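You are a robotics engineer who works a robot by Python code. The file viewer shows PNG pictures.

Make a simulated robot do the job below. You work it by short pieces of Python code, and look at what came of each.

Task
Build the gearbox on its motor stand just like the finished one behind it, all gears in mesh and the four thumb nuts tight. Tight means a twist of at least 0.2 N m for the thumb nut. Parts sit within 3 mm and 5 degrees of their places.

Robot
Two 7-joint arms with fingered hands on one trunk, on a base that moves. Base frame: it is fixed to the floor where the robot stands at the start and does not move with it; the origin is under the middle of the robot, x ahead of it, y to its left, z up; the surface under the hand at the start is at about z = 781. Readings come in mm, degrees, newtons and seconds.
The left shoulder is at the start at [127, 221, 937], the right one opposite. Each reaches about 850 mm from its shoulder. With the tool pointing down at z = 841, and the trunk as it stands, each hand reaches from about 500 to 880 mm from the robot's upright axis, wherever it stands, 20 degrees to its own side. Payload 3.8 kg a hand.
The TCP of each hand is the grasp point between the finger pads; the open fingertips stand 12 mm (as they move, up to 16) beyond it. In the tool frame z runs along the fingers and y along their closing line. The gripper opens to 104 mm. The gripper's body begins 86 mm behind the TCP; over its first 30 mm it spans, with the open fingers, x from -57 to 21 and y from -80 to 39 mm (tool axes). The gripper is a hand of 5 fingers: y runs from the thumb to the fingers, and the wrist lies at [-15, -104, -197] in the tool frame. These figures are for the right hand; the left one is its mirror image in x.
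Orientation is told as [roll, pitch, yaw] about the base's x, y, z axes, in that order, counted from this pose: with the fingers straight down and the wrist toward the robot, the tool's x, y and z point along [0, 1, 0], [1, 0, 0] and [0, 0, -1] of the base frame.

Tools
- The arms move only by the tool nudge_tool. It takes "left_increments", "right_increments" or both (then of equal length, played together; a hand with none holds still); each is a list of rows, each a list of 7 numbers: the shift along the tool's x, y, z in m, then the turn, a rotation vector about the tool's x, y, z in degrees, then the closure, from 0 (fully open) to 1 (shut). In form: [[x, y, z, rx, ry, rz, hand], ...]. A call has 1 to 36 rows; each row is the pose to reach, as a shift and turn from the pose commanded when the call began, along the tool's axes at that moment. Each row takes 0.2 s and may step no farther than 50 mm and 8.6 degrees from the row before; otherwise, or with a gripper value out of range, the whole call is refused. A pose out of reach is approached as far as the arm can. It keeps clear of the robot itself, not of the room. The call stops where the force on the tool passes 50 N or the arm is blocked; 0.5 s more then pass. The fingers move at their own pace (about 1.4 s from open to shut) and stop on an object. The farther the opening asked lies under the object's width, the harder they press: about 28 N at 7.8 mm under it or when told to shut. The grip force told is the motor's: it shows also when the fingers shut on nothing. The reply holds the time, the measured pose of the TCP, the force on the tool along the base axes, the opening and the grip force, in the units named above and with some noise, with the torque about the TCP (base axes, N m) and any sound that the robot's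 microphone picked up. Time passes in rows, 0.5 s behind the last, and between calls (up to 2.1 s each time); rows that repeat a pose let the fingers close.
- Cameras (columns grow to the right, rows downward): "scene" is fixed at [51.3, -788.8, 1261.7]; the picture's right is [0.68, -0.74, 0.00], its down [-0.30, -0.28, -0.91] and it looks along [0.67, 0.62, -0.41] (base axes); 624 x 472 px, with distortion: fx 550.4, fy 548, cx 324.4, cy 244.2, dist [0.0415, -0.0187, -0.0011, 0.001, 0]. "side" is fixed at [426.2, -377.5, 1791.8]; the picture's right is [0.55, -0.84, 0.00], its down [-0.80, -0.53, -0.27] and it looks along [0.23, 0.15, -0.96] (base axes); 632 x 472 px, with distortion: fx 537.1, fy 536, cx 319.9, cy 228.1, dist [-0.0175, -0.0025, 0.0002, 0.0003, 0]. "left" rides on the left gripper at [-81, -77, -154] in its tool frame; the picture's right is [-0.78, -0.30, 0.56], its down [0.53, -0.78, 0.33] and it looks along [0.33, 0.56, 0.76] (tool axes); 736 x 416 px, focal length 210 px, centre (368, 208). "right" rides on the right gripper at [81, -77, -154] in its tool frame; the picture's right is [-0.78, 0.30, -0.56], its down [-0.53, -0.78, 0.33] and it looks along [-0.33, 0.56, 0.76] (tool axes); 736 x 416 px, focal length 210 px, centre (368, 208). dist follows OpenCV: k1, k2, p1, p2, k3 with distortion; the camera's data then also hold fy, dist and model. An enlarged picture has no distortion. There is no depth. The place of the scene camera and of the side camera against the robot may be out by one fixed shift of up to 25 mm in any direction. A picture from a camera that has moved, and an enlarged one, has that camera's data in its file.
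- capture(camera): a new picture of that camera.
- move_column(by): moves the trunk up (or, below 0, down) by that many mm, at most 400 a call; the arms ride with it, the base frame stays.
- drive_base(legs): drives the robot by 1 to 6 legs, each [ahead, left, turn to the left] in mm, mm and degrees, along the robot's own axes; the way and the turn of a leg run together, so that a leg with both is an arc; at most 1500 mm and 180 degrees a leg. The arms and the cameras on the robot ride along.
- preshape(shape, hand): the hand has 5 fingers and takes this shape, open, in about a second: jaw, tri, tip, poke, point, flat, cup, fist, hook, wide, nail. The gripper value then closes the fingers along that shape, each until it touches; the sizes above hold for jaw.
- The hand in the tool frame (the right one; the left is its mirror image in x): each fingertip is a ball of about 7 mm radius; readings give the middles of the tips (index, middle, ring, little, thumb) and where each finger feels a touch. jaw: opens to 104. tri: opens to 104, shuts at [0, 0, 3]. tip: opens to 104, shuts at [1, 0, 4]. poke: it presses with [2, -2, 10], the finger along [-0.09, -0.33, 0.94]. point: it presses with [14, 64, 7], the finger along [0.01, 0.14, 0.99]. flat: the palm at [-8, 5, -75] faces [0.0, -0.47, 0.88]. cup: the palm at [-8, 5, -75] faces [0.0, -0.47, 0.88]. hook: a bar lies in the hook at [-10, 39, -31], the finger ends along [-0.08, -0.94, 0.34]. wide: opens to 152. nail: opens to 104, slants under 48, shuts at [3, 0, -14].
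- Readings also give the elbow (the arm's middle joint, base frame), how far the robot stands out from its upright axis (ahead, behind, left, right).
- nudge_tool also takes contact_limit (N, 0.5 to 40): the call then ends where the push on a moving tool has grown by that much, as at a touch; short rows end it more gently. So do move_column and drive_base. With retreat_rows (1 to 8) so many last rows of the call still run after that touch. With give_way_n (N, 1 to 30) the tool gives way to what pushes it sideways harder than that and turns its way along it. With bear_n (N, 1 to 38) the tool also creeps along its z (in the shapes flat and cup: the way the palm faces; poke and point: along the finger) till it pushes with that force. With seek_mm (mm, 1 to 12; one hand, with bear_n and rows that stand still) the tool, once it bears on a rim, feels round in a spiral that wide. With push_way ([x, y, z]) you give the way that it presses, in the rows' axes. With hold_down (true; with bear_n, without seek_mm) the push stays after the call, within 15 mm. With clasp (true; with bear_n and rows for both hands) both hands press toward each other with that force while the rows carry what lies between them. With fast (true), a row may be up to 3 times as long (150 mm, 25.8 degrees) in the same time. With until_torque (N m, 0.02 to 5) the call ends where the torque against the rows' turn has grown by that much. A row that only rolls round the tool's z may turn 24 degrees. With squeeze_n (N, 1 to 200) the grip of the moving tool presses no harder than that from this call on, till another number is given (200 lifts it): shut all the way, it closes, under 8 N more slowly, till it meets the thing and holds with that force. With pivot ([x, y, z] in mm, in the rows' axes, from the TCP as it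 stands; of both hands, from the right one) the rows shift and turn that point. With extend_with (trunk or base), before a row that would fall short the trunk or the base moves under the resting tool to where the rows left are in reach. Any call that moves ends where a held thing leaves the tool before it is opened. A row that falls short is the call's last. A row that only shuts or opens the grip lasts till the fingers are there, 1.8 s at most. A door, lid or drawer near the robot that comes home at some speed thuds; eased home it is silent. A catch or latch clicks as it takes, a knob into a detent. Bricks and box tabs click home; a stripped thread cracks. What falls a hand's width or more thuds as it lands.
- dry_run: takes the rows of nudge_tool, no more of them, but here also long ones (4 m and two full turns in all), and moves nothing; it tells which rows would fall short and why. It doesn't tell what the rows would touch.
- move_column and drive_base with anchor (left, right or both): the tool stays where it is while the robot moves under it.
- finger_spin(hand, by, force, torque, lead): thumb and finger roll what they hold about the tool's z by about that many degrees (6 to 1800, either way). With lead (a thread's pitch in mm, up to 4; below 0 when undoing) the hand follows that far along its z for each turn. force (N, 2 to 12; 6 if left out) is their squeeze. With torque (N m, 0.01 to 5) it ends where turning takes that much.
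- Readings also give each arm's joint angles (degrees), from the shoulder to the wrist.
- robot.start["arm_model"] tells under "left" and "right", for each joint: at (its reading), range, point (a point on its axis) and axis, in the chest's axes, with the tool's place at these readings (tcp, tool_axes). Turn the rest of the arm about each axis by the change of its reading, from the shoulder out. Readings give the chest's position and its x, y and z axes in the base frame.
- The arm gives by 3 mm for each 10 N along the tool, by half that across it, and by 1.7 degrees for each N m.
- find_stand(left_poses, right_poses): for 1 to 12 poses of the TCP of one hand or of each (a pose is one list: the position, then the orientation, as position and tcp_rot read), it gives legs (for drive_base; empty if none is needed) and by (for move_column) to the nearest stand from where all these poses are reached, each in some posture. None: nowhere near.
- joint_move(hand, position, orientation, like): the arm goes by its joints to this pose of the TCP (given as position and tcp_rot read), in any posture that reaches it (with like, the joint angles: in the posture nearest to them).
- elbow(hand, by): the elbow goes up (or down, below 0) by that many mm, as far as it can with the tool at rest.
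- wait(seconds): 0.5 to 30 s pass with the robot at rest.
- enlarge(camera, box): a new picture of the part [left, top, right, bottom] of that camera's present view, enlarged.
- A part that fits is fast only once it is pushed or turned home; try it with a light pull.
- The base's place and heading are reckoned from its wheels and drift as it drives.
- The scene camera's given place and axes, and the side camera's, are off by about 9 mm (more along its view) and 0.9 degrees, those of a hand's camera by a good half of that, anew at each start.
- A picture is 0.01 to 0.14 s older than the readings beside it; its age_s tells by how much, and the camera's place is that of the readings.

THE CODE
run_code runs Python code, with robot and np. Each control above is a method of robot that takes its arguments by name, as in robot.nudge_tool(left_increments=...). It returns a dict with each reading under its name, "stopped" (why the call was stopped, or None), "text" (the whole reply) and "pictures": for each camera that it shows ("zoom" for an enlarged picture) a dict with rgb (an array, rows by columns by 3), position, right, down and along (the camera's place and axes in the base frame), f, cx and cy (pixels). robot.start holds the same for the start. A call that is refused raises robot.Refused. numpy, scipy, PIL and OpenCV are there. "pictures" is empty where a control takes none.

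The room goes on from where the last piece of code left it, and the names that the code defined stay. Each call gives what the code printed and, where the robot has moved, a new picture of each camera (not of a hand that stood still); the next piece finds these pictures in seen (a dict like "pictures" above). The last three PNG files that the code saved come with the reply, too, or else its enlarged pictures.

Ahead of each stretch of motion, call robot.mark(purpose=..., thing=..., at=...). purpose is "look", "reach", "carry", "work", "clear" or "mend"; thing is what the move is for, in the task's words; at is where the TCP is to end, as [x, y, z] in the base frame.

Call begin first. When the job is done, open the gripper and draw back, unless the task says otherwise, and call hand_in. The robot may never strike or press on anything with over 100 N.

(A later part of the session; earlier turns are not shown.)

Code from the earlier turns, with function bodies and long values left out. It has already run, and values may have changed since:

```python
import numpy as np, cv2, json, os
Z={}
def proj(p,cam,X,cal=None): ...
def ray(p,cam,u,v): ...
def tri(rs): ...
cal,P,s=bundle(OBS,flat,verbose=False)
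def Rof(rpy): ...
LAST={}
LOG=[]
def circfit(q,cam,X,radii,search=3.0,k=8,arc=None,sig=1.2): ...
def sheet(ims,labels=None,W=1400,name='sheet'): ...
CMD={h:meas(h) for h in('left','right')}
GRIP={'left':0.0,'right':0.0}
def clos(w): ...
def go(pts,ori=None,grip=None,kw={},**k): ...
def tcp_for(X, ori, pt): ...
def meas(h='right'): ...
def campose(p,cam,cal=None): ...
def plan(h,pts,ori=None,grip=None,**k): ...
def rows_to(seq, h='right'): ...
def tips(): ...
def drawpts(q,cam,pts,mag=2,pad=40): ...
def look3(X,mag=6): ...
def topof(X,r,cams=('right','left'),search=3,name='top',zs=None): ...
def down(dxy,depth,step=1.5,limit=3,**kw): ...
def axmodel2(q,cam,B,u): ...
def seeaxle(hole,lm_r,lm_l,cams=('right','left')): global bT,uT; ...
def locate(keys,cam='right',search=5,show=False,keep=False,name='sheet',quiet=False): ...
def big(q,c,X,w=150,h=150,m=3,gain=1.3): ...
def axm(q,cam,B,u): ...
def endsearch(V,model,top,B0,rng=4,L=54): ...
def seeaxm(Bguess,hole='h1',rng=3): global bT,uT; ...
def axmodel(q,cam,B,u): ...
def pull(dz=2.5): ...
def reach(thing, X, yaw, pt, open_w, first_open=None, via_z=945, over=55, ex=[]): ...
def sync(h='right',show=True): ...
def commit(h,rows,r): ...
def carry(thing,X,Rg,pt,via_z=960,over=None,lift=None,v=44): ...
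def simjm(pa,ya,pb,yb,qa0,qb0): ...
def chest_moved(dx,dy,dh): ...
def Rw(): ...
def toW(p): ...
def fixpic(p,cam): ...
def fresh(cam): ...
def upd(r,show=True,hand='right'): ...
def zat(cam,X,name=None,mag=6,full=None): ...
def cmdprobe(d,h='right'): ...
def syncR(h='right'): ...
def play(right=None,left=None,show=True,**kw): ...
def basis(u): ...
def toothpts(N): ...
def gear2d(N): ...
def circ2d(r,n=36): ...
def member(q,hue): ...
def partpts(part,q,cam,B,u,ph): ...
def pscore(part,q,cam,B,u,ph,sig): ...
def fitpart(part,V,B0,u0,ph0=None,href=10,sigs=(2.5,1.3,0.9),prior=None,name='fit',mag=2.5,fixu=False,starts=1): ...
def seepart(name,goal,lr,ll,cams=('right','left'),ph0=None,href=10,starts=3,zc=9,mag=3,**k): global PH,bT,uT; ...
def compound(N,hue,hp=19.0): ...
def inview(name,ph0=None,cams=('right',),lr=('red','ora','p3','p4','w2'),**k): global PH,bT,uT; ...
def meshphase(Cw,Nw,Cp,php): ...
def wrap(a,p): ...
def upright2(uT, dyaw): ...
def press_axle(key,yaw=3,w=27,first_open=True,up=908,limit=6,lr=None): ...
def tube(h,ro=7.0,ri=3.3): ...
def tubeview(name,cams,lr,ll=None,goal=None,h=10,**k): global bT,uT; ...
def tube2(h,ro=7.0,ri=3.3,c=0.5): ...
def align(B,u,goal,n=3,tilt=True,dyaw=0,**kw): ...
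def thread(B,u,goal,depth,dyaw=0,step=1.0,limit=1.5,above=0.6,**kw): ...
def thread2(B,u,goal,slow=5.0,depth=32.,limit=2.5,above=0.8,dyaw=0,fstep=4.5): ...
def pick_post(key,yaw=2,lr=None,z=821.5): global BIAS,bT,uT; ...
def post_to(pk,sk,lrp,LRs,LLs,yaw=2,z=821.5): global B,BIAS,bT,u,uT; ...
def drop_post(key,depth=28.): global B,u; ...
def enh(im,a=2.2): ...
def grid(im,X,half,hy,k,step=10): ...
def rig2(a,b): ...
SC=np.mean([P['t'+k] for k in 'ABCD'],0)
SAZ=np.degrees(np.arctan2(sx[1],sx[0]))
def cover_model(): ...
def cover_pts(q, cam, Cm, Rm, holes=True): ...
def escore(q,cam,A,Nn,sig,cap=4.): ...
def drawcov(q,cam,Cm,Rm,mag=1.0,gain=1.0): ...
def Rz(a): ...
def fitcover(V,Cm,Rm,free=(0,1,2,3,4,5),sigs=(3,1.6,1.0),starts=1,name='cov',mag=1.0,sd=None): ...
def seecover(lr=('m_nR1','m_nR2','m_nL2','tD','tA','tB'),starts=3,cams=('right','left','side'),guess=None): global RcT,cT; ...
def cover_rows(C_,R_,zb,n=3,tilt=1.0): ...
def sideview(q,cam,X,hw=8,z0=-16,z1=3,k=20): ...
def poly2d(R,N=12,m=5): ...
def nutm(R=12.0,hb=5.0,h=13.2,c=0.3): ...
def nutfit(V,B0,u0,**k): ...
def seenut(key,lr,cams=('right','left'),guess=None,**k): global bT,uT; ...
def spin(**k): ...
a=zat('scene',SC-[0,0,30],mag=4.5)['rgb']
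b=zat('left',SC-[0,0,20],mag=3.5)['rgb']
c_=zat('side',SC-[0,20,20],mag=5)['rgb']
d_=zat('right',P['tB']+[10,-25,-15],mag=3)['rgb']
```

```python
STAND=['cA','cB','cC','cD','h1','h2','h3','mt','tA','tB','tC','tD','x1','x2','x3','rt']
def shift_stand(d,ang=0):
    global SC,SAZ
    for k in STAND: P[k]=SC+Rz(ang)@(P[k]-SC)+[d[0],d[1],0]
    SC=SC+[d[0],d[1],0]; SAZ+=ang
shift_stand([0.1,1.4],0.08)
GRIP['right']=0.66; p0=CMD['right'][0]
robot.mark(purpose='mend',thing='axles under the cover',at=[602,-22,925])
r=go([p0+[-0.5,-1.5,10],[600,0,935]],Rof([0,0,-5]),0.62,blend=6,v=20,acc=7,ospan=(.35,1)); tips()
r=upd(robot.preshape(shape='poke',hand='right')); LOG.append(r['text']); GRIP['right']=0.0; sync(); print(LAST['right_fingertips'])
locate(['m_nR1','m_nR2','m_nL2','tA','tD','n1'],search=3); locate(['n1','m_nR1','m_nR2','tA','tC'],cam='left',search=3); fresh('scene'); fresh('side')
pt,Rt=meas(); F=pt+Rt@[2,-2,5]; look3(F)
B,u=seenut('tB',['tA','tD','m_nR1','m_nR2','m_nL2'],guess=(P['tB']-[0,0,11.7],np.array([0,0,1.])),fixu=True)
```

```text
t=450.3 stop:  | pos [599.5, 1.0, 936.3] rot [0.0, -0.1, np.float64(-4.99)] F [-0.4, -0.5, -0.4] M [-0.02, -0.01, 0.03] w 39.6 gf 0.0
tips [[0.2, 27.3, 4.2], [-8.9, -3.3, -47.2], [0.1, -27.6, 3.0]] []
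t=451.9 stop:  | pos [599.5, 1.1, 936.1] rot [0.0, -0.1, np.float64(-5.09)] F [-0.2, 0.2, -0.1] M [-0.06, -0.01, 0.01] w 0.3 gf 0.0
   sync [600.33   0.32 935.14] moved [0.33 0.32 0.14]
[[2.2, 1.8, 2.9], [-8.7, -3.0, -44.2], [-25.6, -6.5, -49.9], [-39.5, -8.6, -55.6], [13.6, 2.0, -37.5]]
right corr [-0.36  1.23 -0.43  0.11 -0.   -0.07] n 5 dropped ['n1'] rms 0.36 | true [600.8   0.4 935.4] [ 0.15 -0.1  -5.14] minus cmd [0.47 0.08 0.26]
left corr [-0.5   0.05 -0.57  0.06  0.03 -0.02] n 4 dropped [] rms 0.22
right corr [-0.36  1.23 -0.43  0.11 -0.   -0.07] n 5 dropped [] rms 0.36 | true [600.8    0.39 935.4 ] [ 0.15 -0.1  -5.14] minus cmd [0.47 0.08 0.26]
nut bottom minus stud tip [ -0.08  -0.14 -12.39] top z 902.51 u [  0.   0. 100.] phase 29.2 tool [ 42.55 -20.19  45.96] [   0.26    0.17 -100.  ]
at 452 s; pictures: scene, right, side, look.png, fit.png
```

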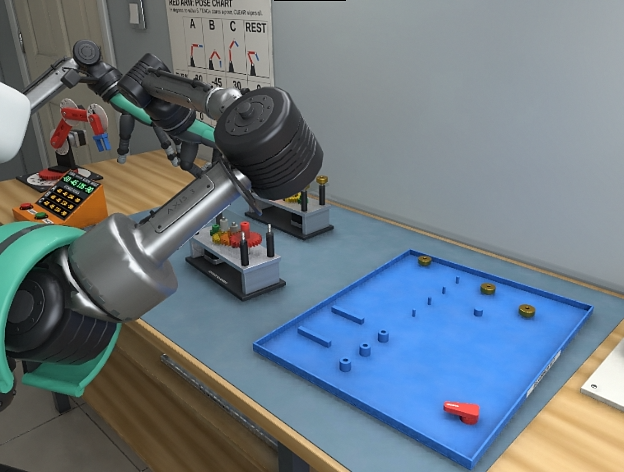

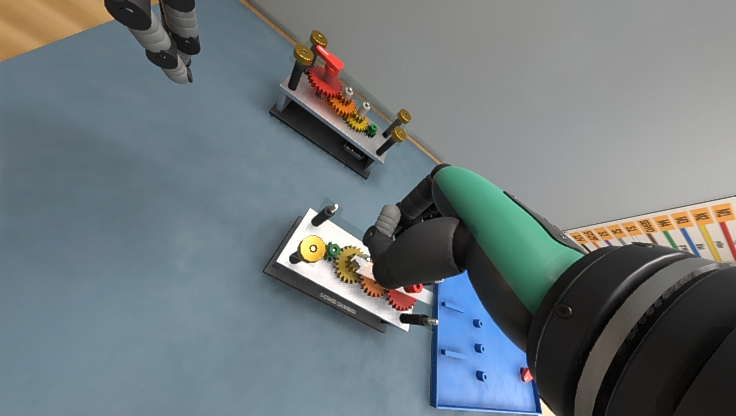

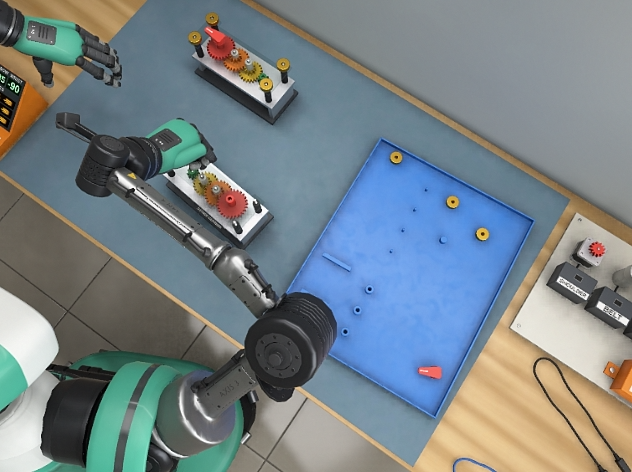

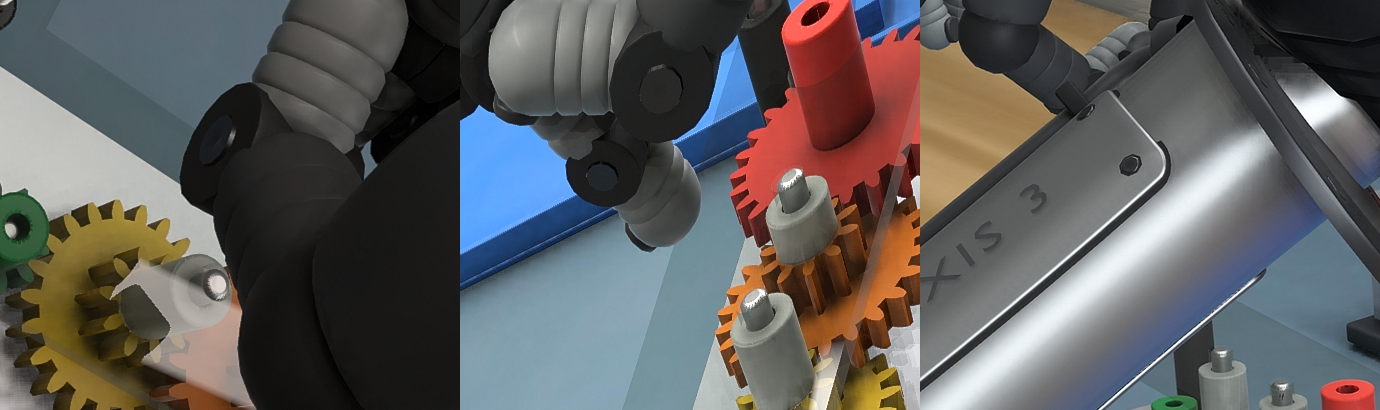

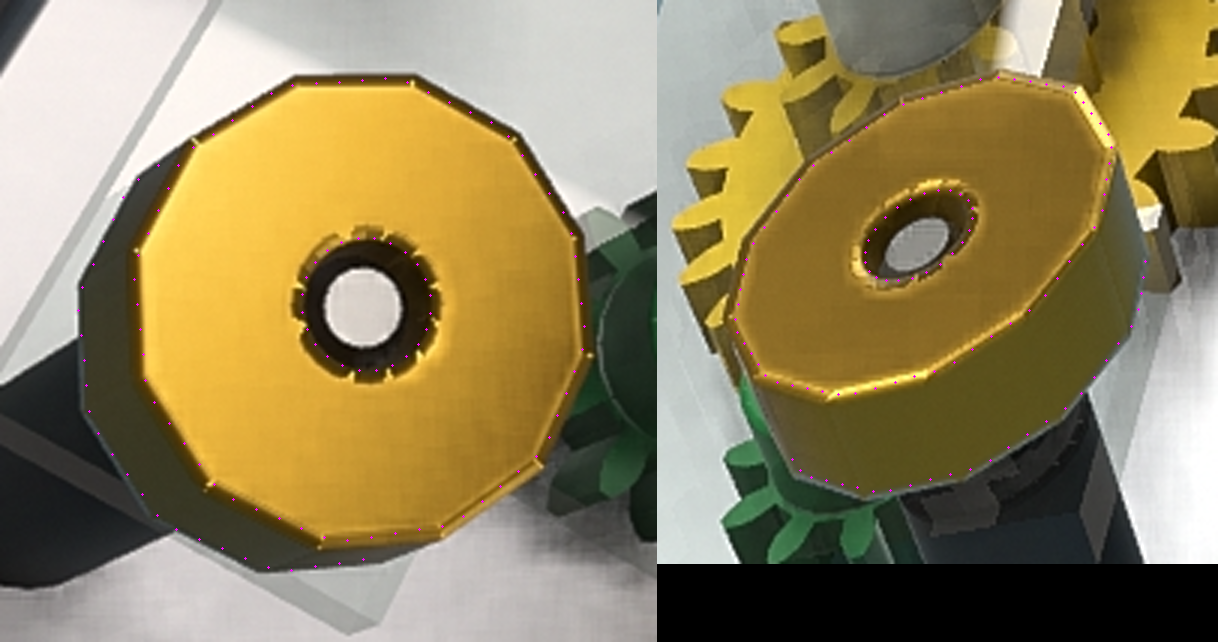

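```python
Rp=Rof([0,-25,-5]); ball=np.array([2.4,1.0,3.1]); BIAS=np.array([0.9,0.0,0.1])
tgt=tcp_for([*P['x1'][:2],890.1+7+4],Rp,ball)-BIAS; p0=CMD['right'][0]
rows=plan('right',[[tgt[0],tgt[1],925],tgt],Rp,blend=12,v=16,acc=6,ospan=(0,.75)); d=robot.dry_run(right_increments=rows)['text']; print(d[:200])
if d.startswith('every'):
    r=play(right=rows); tips(); print(r['right_elbow'],r['right_joint angles'])
    locate(['m_nR1','m_nR2','m_nL2','tA','tD','n1'],search=3); locate(['n1','m_nR1','m_nR2','tA','tC'],cam='left',search=3,quiet=True); fresh('scene'); fresh('side')
    pt,Rt=meas(); F=pt+Rt@ball; print('ball minus axle',F-P['x1'])
    def ballview(F,cams=('left','scene','right')):
        ims=[]
        for c in cams:
            q=zat(c,F); C=campose(q,c)[0]; d=(F-C)/np.linalg.norm(F-C); s=np.cross(d,[0,0,1.]); s/=np.linalg.norm(s); t=np.cross(d,s)
            ims.append(drawpts(q,c,[(F+7*(np.cos(a)*s+np.sin(a)*t),0) for a in np.linspace(0,6.283,28)]+[(F-[0,0,11]+3.4*np.array([np.cos(a),np.sin(a),0]),0) for a in np.linspace(0,6.283,12)],3.5,28))
        sheet(ims,name='t1')
    ballview(F)
```

```text
every row is in reach
right fingertips at the last pose, as now bent (base frame): [[604.0, -21.0, 901.0], [577.0, -30.0, 943.0], [570.0, -45.0, 946.0], [565.0, -58.0, 951.0], [586.0, -8.0, 938.0]]
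t=453.9 stop:  | pos [598.3, -24.4, 903.5] rot [0.2, -25.0, np.float64(-5.09)] F [0.3, 0.1, 0.0] M [-0.02, 0.0, -0.03] w 0.3 gf 0.0
tips [[2.2, 0.6, 3.7], [-9.4, -3.8, -47.0], [5.8, -3.4, -42.1]] []
[444.7, -343.7, 1092.4] [-13.5, 131.2, 60.4, 135.0, 62.2, -95.8, 107.7]
right corr [-0.33 -0.61  0.36 -0.   -0.01 -0.05] n 6 dropped [] rms 0.62 | true [599.77 -24.21 903.76] [  0.21 -25.19  -5.1 ] minus cmd [0.67 0.03 0.37]
ball minus axle [-0.22  0.04 11.29]
at 454 s; pictures: scene, right, side, t1.png
```

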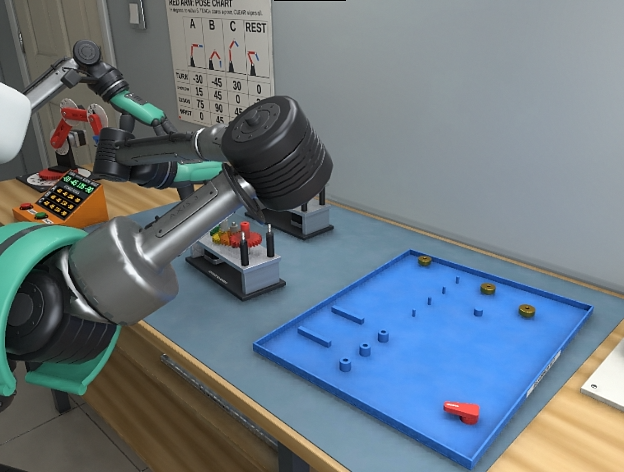

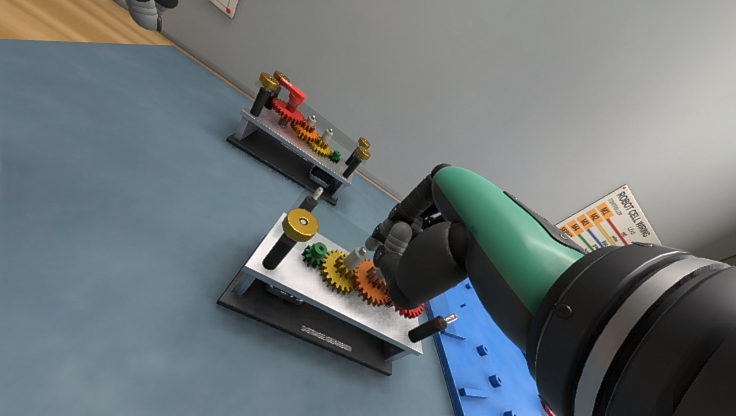

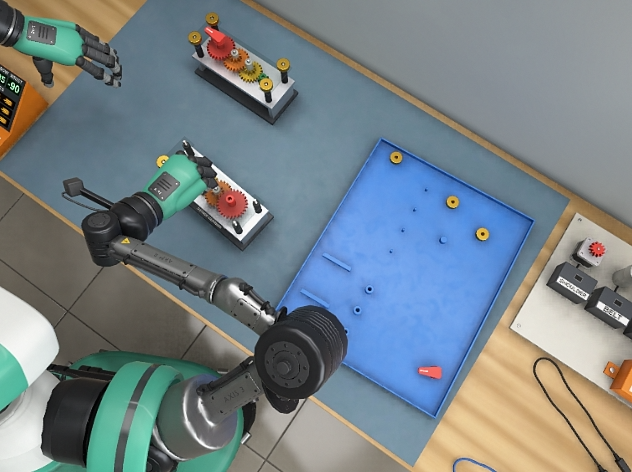

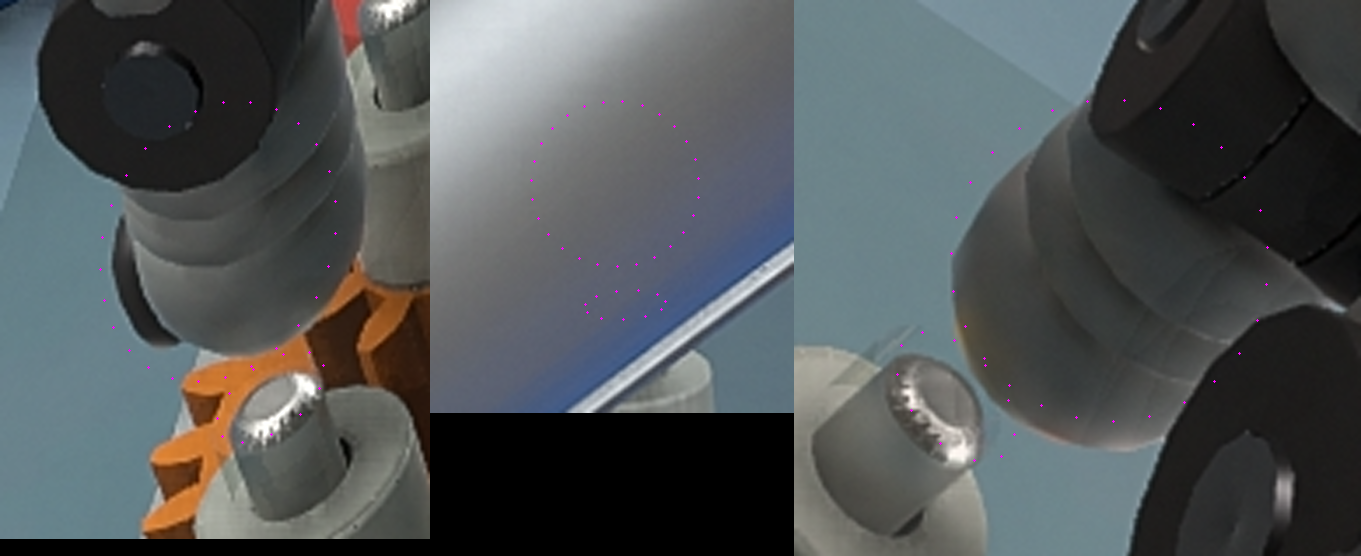

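```python
rs=[]
for c,dv in(('left',(8.3,-1.7)),('right',(0.6,8.6))):
    q=zat(c,F); rs.append(ray(q,c,*(proj(q,c,F)+dv)))
F2,res=tri(rs); print(F2-F,res,F2-P['x1']); ball=Rt.T@(F2-pt); print('ball in tool',ball)
ballview(F2,('left','right'))
e=P['x1']+[0,0,7]-F2
if np.hypot(*e[:2])<3:
    r=down(e[:2],-e[2]+5.0,step=0.8,limit=9); tips()
    locate(['m_nR1','m_nR2','m_nL2','tA','tD','n1'],search=3,quiet=True); fresh('left'); pt,Rt=meas(); F=pt+Rt@ball; print('ball minus axle',F-P['x1']); look3(P['x1'])
```

```text
[-1.65 -0.07 -0.27] [0.14, 0.14] [-1.87 -0.04 11.02]
ball in tool [ 2.18 -0.59  2.65]
t=456.8 stop:  | pos [600.8, -23.5, 897.7] rot [0.3, -25.1, np.float64(-5.09)] F [-1.6, 0.6, 4.8] M [0.01, -0.02, 0.01] w 0.3 gf 0.1
tips [[2.2, 1.7, 2.8], [-9.4, -3.8, -47.0], [5.8, -3.4, -42.1]] ['right_touch: [[5.1, 3.4, 9.6], -, -, -, -]']
ball minus axle [-0.07  0.47  4.64]
at 457 s; pictures: scene, right, side, t1.png, look.png
```

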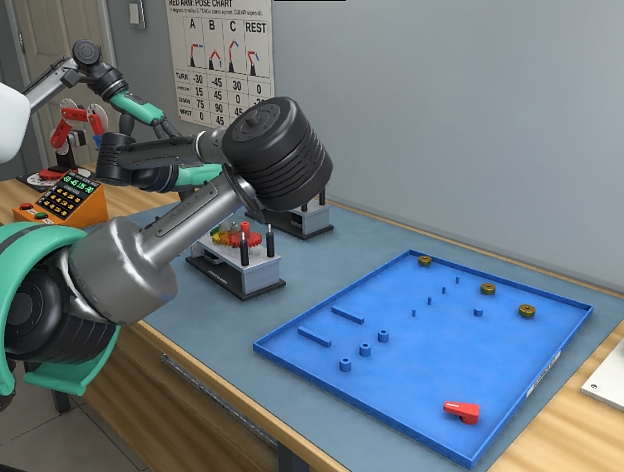

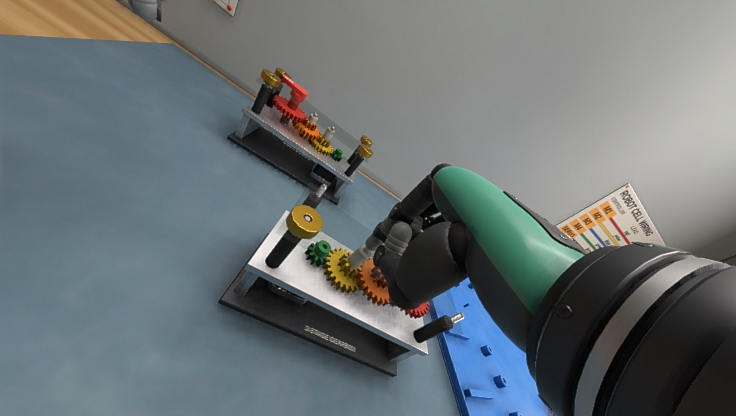

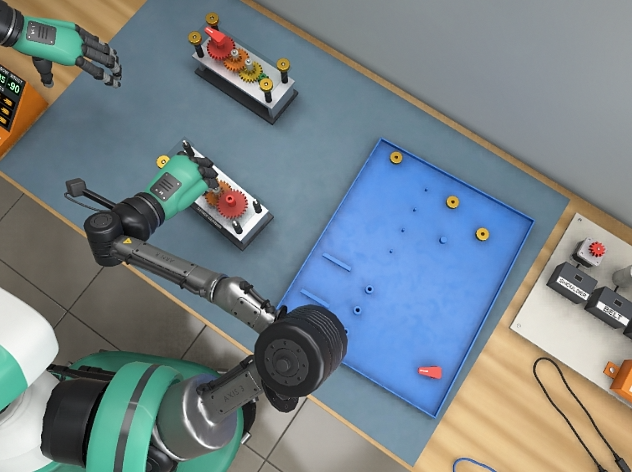

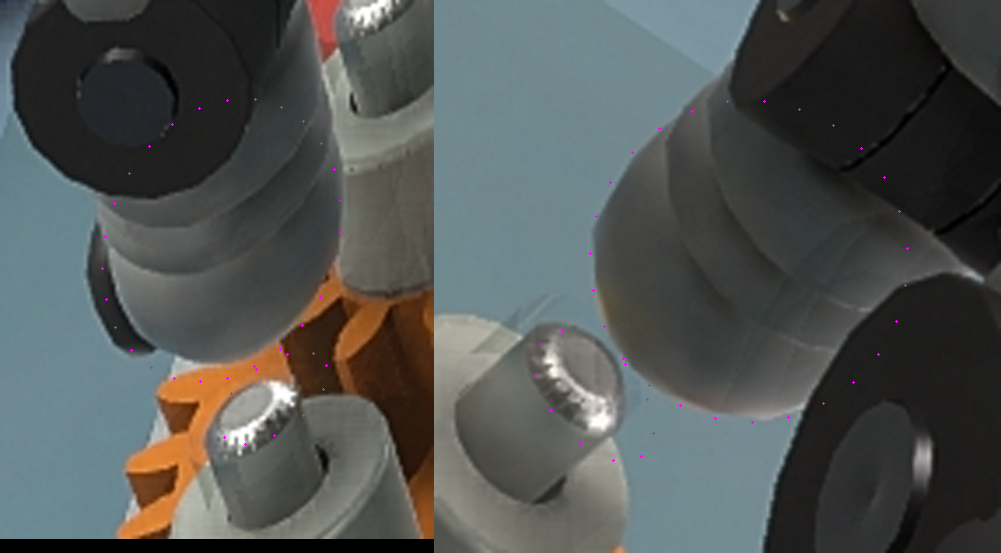

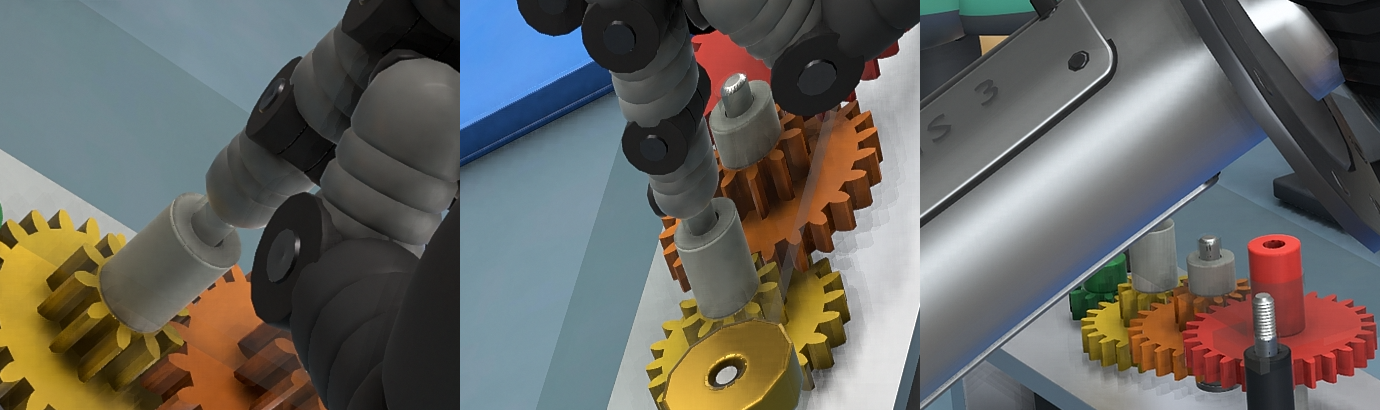

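```python
r=down([-0.6,0],3.5,step=0.7,limit=5.5); tips()
fresh('left'); fresh('right')
sheet([big(zat(c,P['x1']),c,P['x1']+[0,0,2],70,70,5,1.2) for c in('left','right')],name='t1')
```

```text
t=458.5 stop: stopped in row 6 (right hand): the force on the tool changed by as muc | pos [599.4, -24.6, 897.7] rot [0.2, -25.0, np.float64(-5.09)] F [0.6, -0.7, 2.0] M [0.02, 0.02, -0.01] w 0.3 gf 0.1
   sync [599.94 -24.32 895.8 ] moved [-1.03 -0.12  1.43]
   >> heard: pop
tips [[2.2, -1.4, 3.2], [-9.4, -3.8, -47.0], [5.8, -3.4, -42.1]] ['right_touch: [[2.7, -2.3, 7.6], -, -, -, -]']
left origin 296 129 mag 5
right origin 306 129 mag 5
at 459 s; pictures: scene, side, t1.png
```

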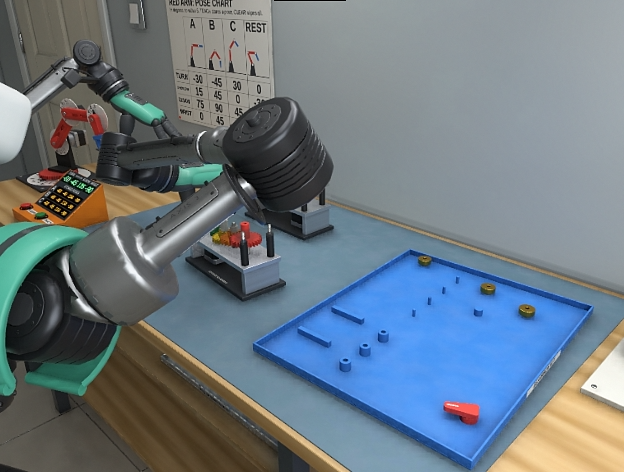

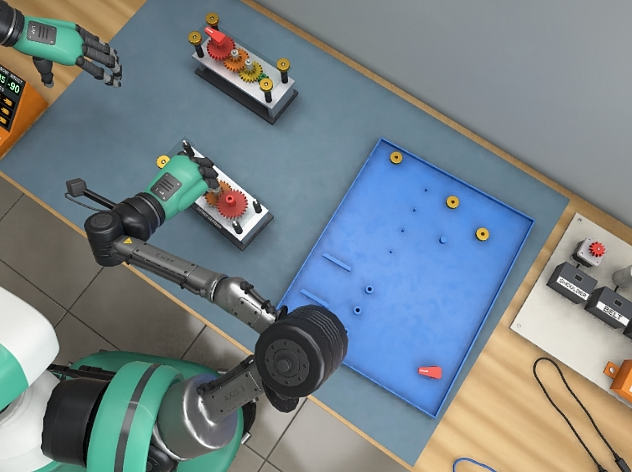

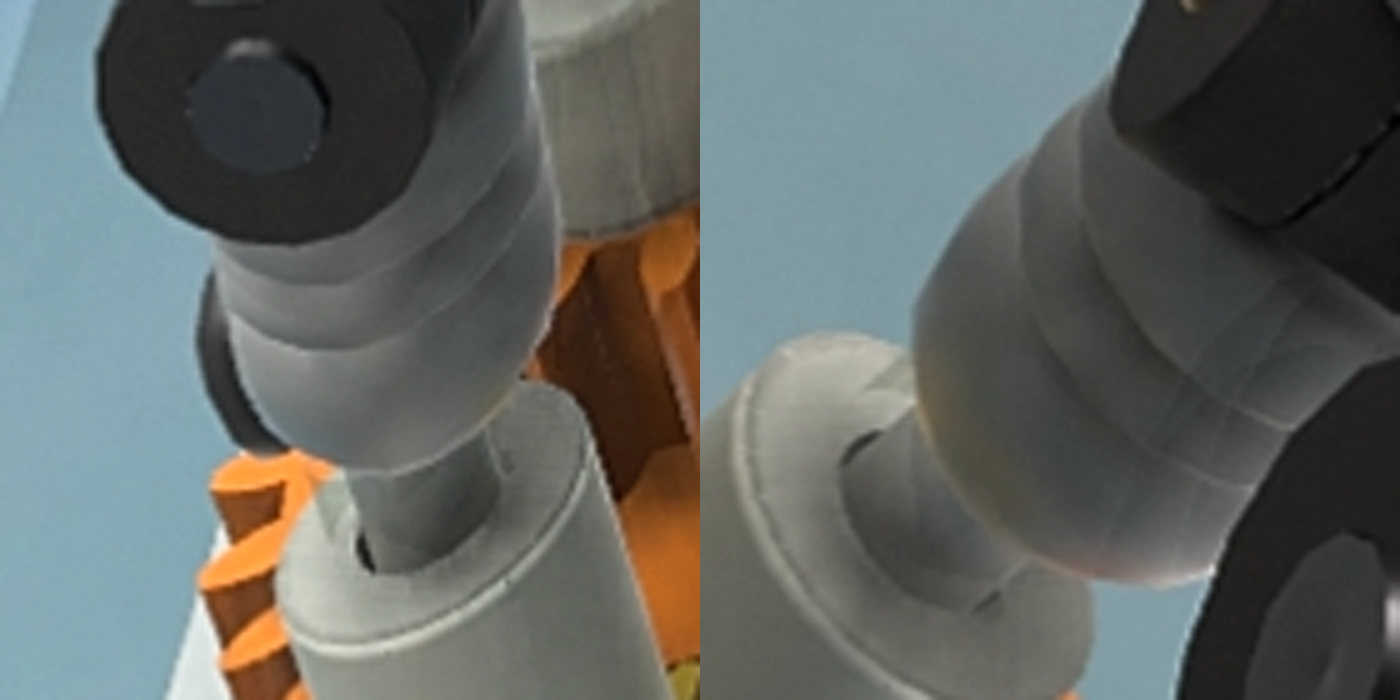

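```python
p0=CMD['right'][0]
r=play(right=rows_to([(p0+np.array([-0.2,0,-1.])*z,None,0.0) for z in (0.6,1.2,1.8,2.4,3.0,3.0,3.0)]),contact_limit=3.5); tips()
fresh('left'); fresh('right')
sheet([big(zat(c,P['x1']),c,P['x1']+[0,0,2],70,70,5,1.2) for c in('left','right')],name='t1')
```

```text
t=459.8 stop: stopped in row 4 (right hand): the force on the tool changed by as muc | pos [599.5, -24.5, 897.7] rot [0.2, -25.0, np.float64(-4.99)] F [-0.4, 0.8, 2.3] M [0.0, -0.03, -0.01] w 0.3 gf 0.0
   sync [600.06 -24.51 896.32] moved [ 0.11 -0.18  0.52]
tips [[2.2, -0.1, 3.0], [-9.4, -3.8, -47.0], [5.8, -3.4, -42.1]] ['right_touch: [[2.3, -2.2, 7.0], -, -, -, -]']
left origin 295 129 mag 5
right origin 306 130 mag 5
at 460 s; pictures: scene, side, t1.png
```

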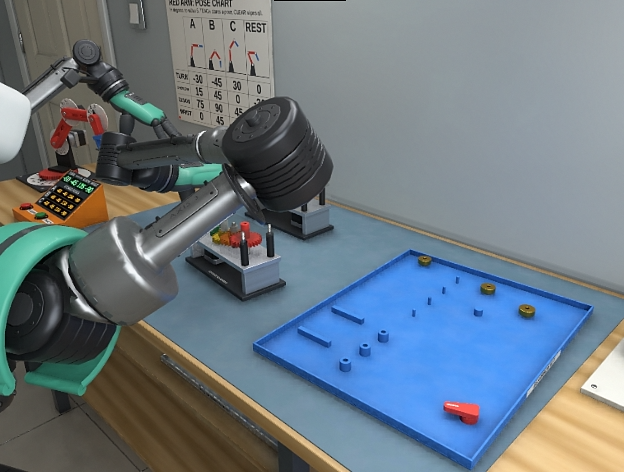

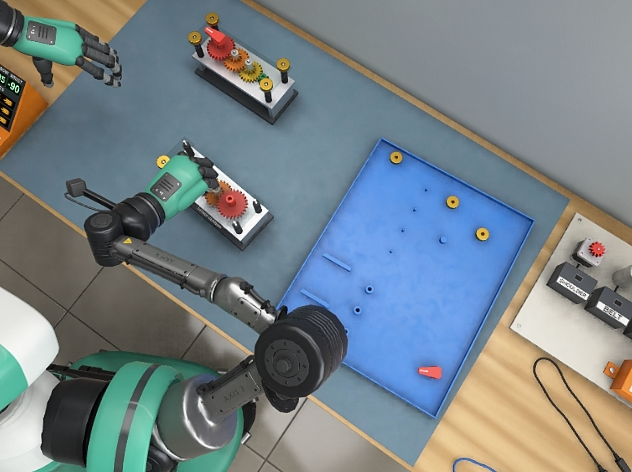

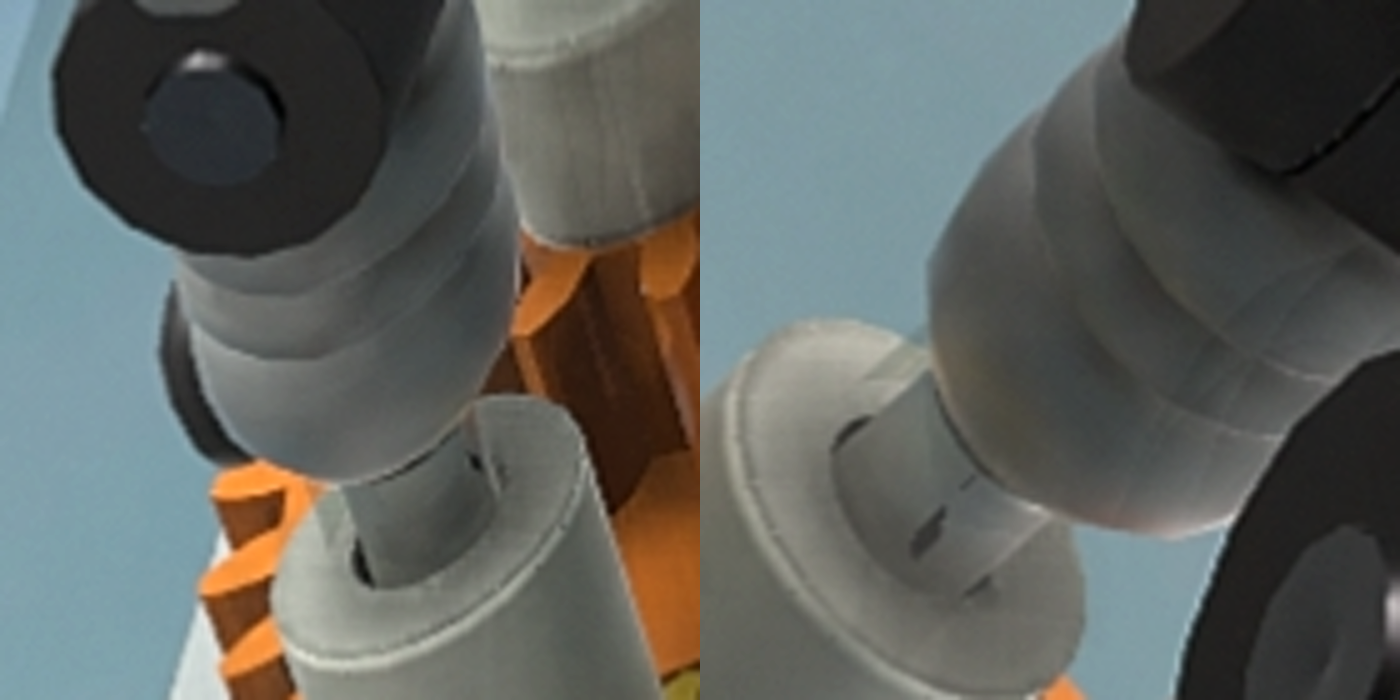

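```python
print([l for t in LOG for l in t.split('\n') if l.startswith('heard')])
p0=CMD['right'][0]
r=play(right=rows_to([(p0+np.array([-0.15,0,-1.])*z,None,0.0) for z in (0.8,1.6,2.4,3.2,4.0,4.6,5.2,5.2,5.2)]),contact_limit=11); tips()
fresh('left'); fresh('right')
sheet([big(zat(c,P['x1']),c,P['x1']+[0,0,2],70,70,5,1.2) for c in('left','right')],name='t1')
```

```text
['heard: snap', 'heard: snap', 'heard: snap', 'heard: snap', 'heard: pop', 'heard: snap', 'heard: pop', 'heard: snap', 'heard: pop', 'heard: snap', 'heard: pop', 'heard: pop']
t=462.2 stop:  | pos [599.3, -24.9, 896.6] rot [0.3, -25.4, np.float64(-5.19)] F [-0.4, 1.4, 8.2] M [0.05, -0.04, -0.03] w 0.3 gf 0.0
   >> heard: snap
tips [[2.2, 0.2, 2.4], [-9.4, -3.8, -47.0], [5.8, -3.4, -42.1]] ['right_mean force: [-1.75, 0.69, 8.48]', 'right_touch: [[4.6, 2.5, 10.1], -, -, -, -]']
left origin 294 131 mag 5
right origin 305 130 mag 5
at 462 s; pictures: scene, side, t1.png
```

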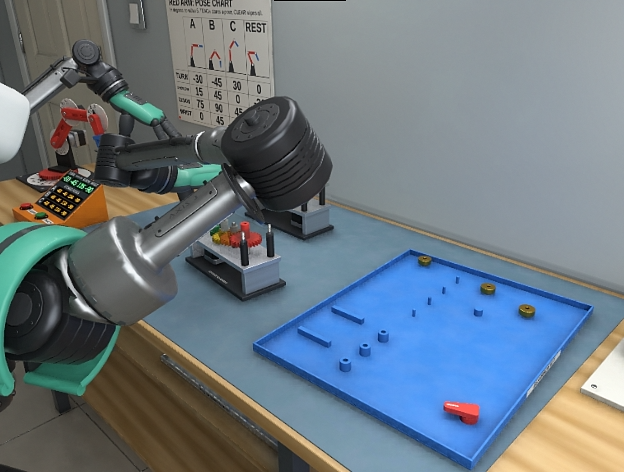

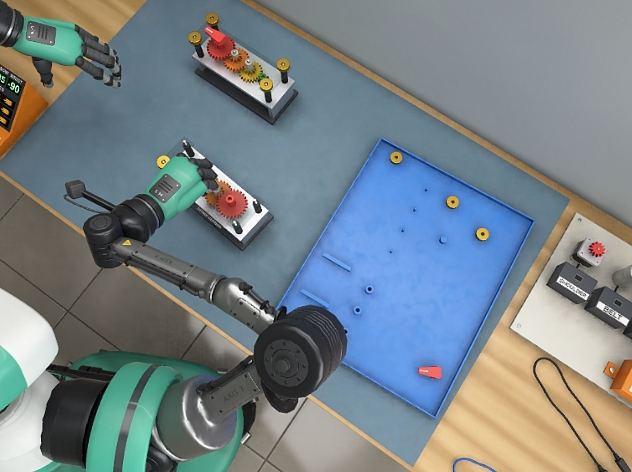

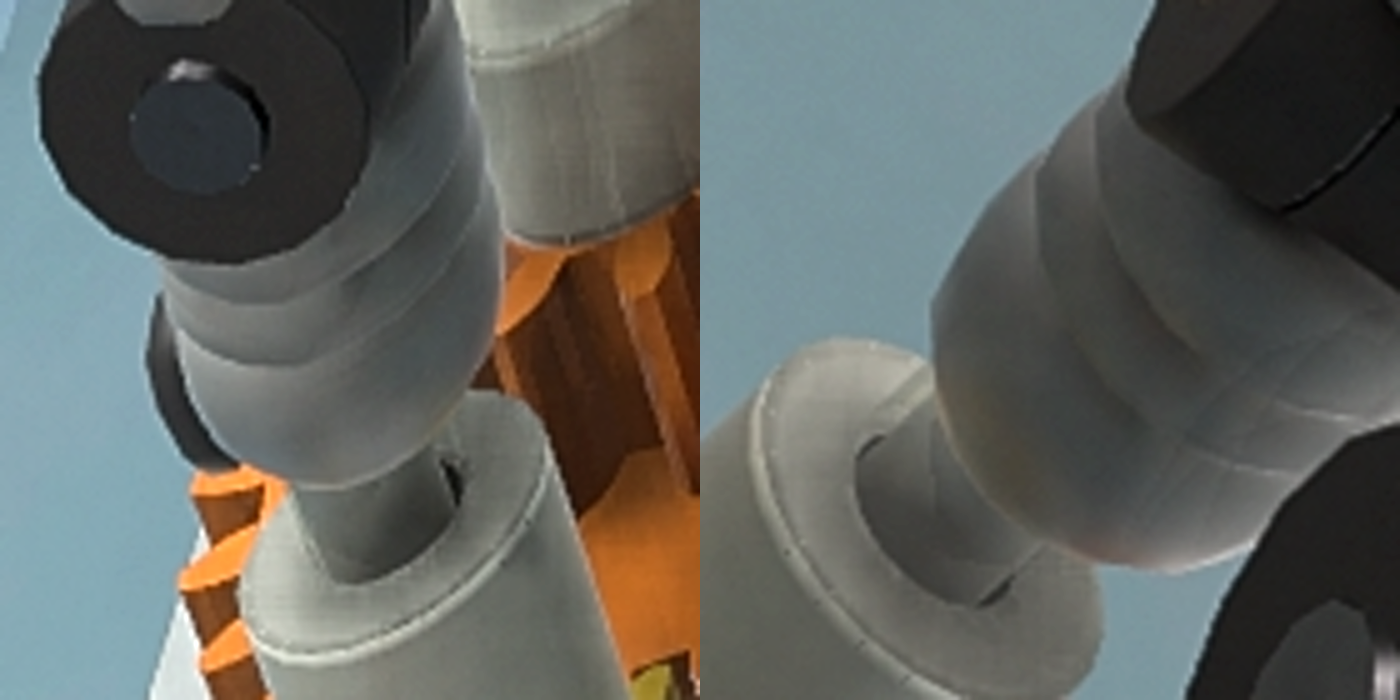

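```python
p0=CMD['right'][0]; BIAS=np.array([0.6,0.0,0.3])
tgt=tcp_for([*P['x2'][:2],890.1+7+2.5],Rp,ball)-BIAS
seq=[(p0+np.array([0.15,0,1.])*z,None,0.0) for z in (2,4.5,7.5)]+[(p0+[1.0,-3,11],None,0.),(np.r_[(p0[:2]+tgt[:2])/2,p0[2]+13],None,0.),(tgt+[0,3,3],None,0.),(tgt+[0,0,1],None,0.),(tgt,None,0.)]
r=play(right=rows_to(seq)); tips()
locate(['m_nR1','m_nR2','m_nL2','tA','tD','n1'],search=3); locate(['n1','m_nR1','m_nR2','tA','tC'],cam='left',search=3,quiet=True)
pt,Rt=meas(); F=pt+Rt@ball; print('ball minus axle',F-P['x2']); print('x1',topof(P['x1'],[1.7],search=2)[0]-P['x1']); ballview(F,('left','right'))
```

```text
t=464.2 stop:  | pos [596.7, -58.5, 902.8] rot [0.2, -25.1, np.float64(-4.99)] F [-0.1, 0.3, -0.1] M [0.02, 0.02, 0.0] w 0.3 gf 0.0
tips [[2.0, -1.1, 3.6], [-9.4, -3.8, -47.0], [5.8, -3.4, -42.1]] []
right corr [ 0.19 -0.44  0.05  0.09 -0.1   0.01] n 5 dropped ['n1'] rms 0.43 | true [597.72 -57.87 902.44] [  0.31 -25.07  -5.12] minus cmd [1.02 0.15 0.49]
ball minus axle [0.43 0.17 9.7 ]
x1 [-0.61  0.56 -0.04]
at 464 s; pictures: scene, right, side, top.png, t1.png
```

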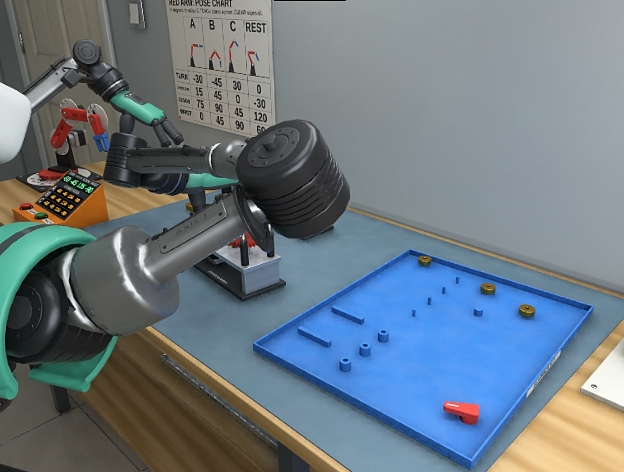

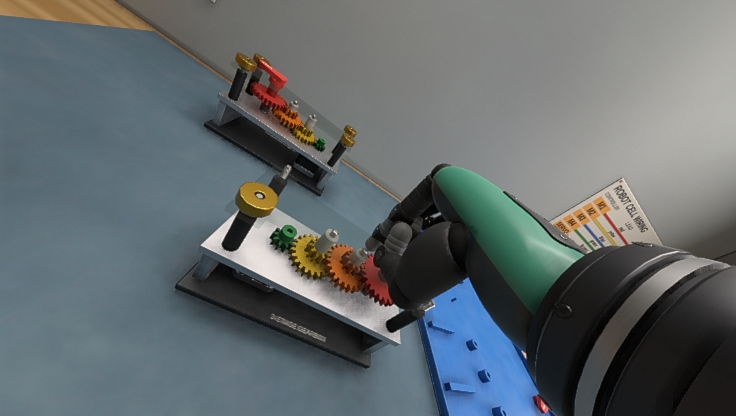

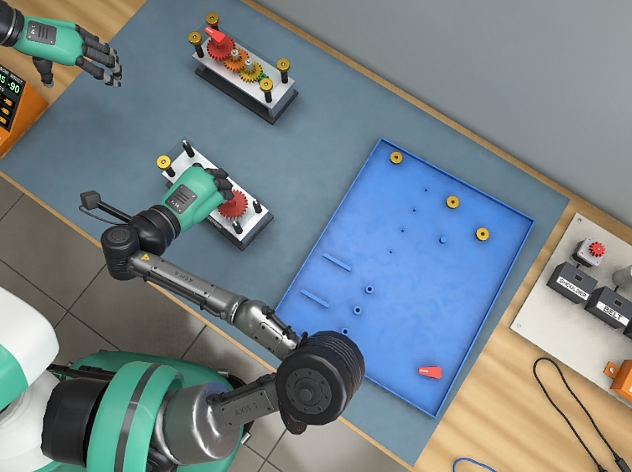

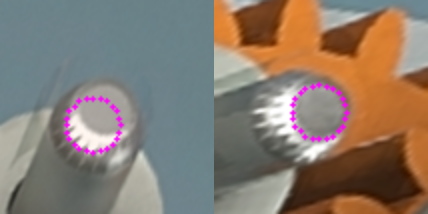

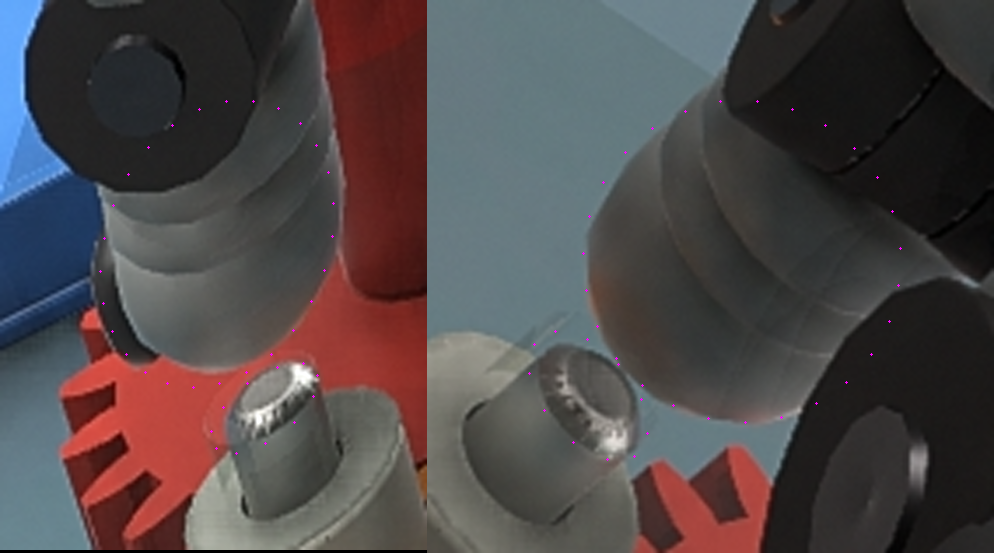

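```python
p0=CMD['right'][0]; zs=[1.4,2.8,3.8,4.8,5.8,6.8,7.8,8.8,9.6,10.3,10.8,10.8,10.8]
r=play(right=rows_to([(p0+[-0.1-0.17*max(0,z-3.5),0,-z],None,0.0) for z in zs]),contact_limit=12); tips()
fresh('left'); fresh('right')
sheet([big(zat(c,P['x2']),c,P['x2']+[0,0,2],70,70,5,1.2) for c in('left','right')],name='t1')
```

```text
t=467.4 stop:  | pos [593.4, -57.0, 896.3] rot [0.4, -25.5, np.float64(-4.99)] F [-1.6, 0.5, 9.2] M [0.01, -0.08, 0.01] w 0.3 gf 0.0
   >> heard: snap
tips [[2.2, 2.4, 4.0], [-9.4, -3.8, -47.0], [5.8, -3.4, -42.1]] ['right_mean force: [-1.57, 0.19, 9.02]', 'right_touch: [[3.3, 4.2, 9.4], -, -, -, -]']
left origin 296 129 mag 5
right origin 304 130 mag 5
at 467 s; pictures: scene, right, side, t1.png
```

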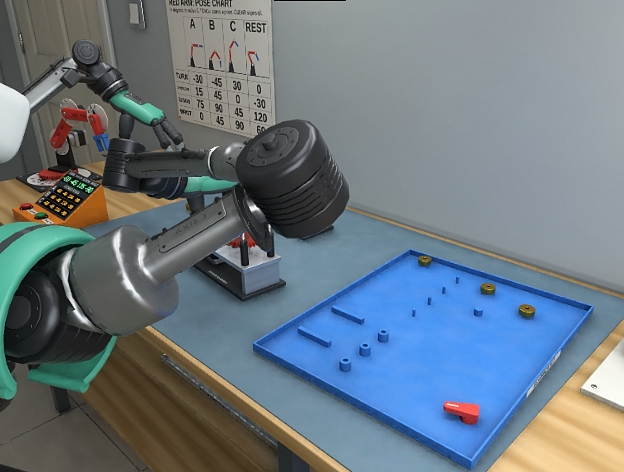

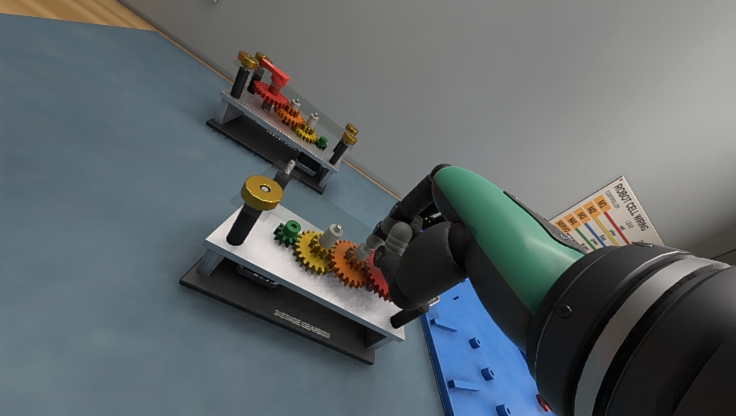

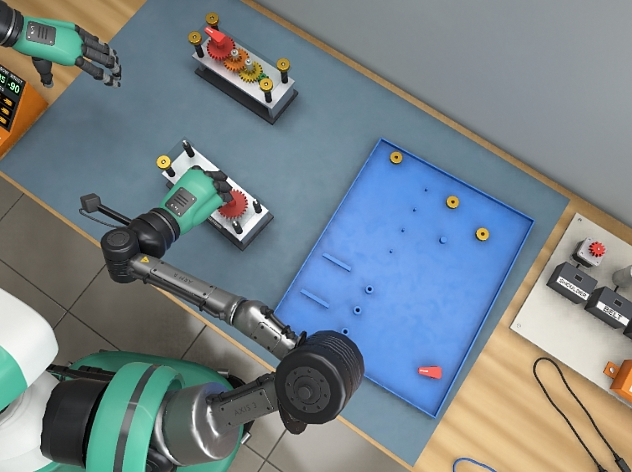

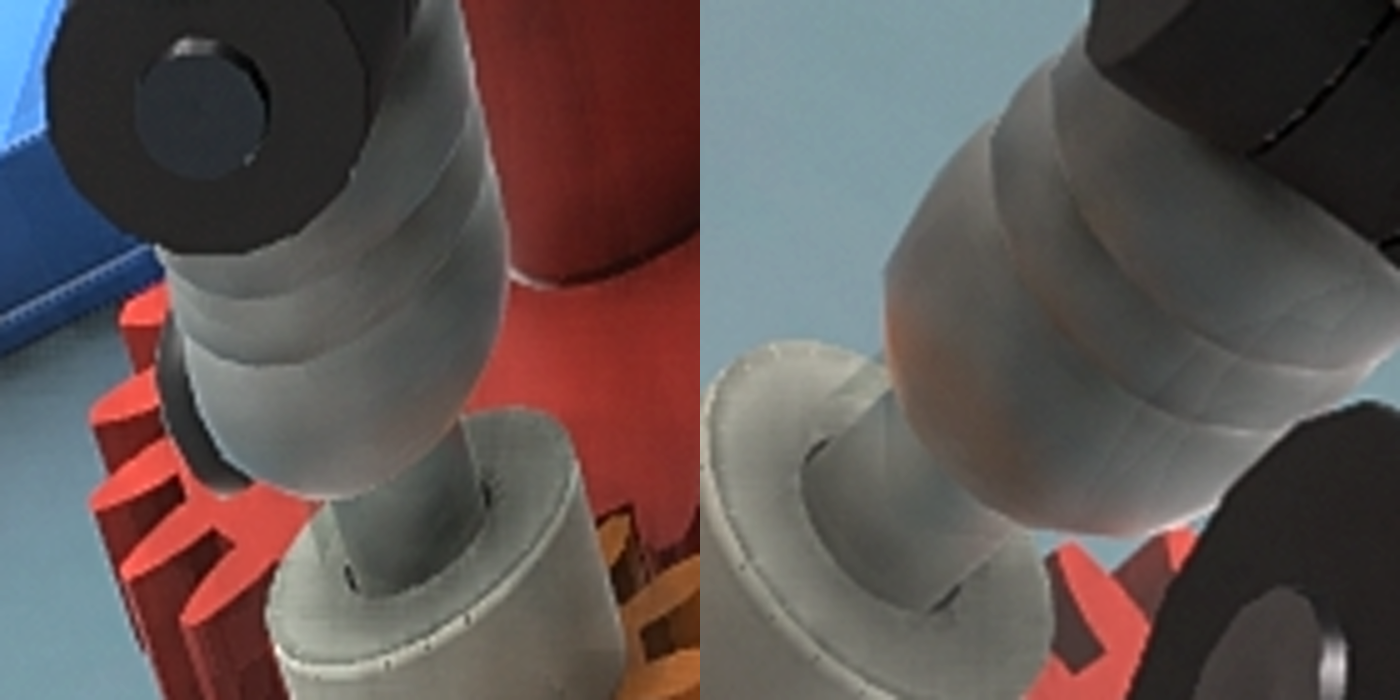

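```python
def hubrel(q,PC,PD,PH_,name):
    ims=[];Y={}
    for k,X,rr in(('C',PC,[2.0]),('D',PD,[2.0]),('hub',PH_,[3.2,7.2])):
        Y[k],s,vis=circfit(q,'side',X,rr,2.0); ims.append(vis)
    m=(Y['C']+Y['D'])/2; ey=(Y['C']-Y['D']); ey/=np.linalg.norm(ey); ex=np.array([ey[1],-ey[0],0]); d=Y['hub']-m
    print(name,'hub from the middle of studs C,D: along %.2f across %.2f'%(d@ex,d@ey),' stud gap %.2f'%np.linalg.norm(Y['C']-Y['D'])); return ims
fresh('side'); qn=zat('side',P['rt']+[-3,-18,0]); ims=hubrel(qn,P['tC'],P['tD'],P['rt'],'now')
old=[q for q,c in seecover_V] if 'seecover_V' in globals() else None
cand=[(k,v) for k,v in globals().items() if isinstance(v,list) and len(v)==6 and all(isinstance(x,tuple) and len(x)==2 and isinstance(x[0],dict) for x in v)]
print([k for k,v in cand])
print([k for k in Z if k.startswith('side')][-12:])
d=P['x3']-(P['tC']+P['tD'])/2; ey=P['tC']-P['tD']; ey/=np.linalg.norm(ey); print('axle 3 home: along %.2f across %.2f'%(d@[ey[1],-ey[0],0],d@ey))
sheet([cv2.resize(i,None,fx=2,fy=2) for i in ims]+[qn['rgb']],name='t1')
```

```text
now hub from the middle of studs C,D: along -33.52 across -1.64  stud gap 52.04
[]
['side_767', 'side_768', 'side_769', 'side_770', 'side_771', 'side_772', 'side_773', 'side_774', 'side_775', 'side_776', 'side_777', 'side_1088']
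axle 3 home: along -35.62 across 0.23
at 467 s; pictures: t1.png
```

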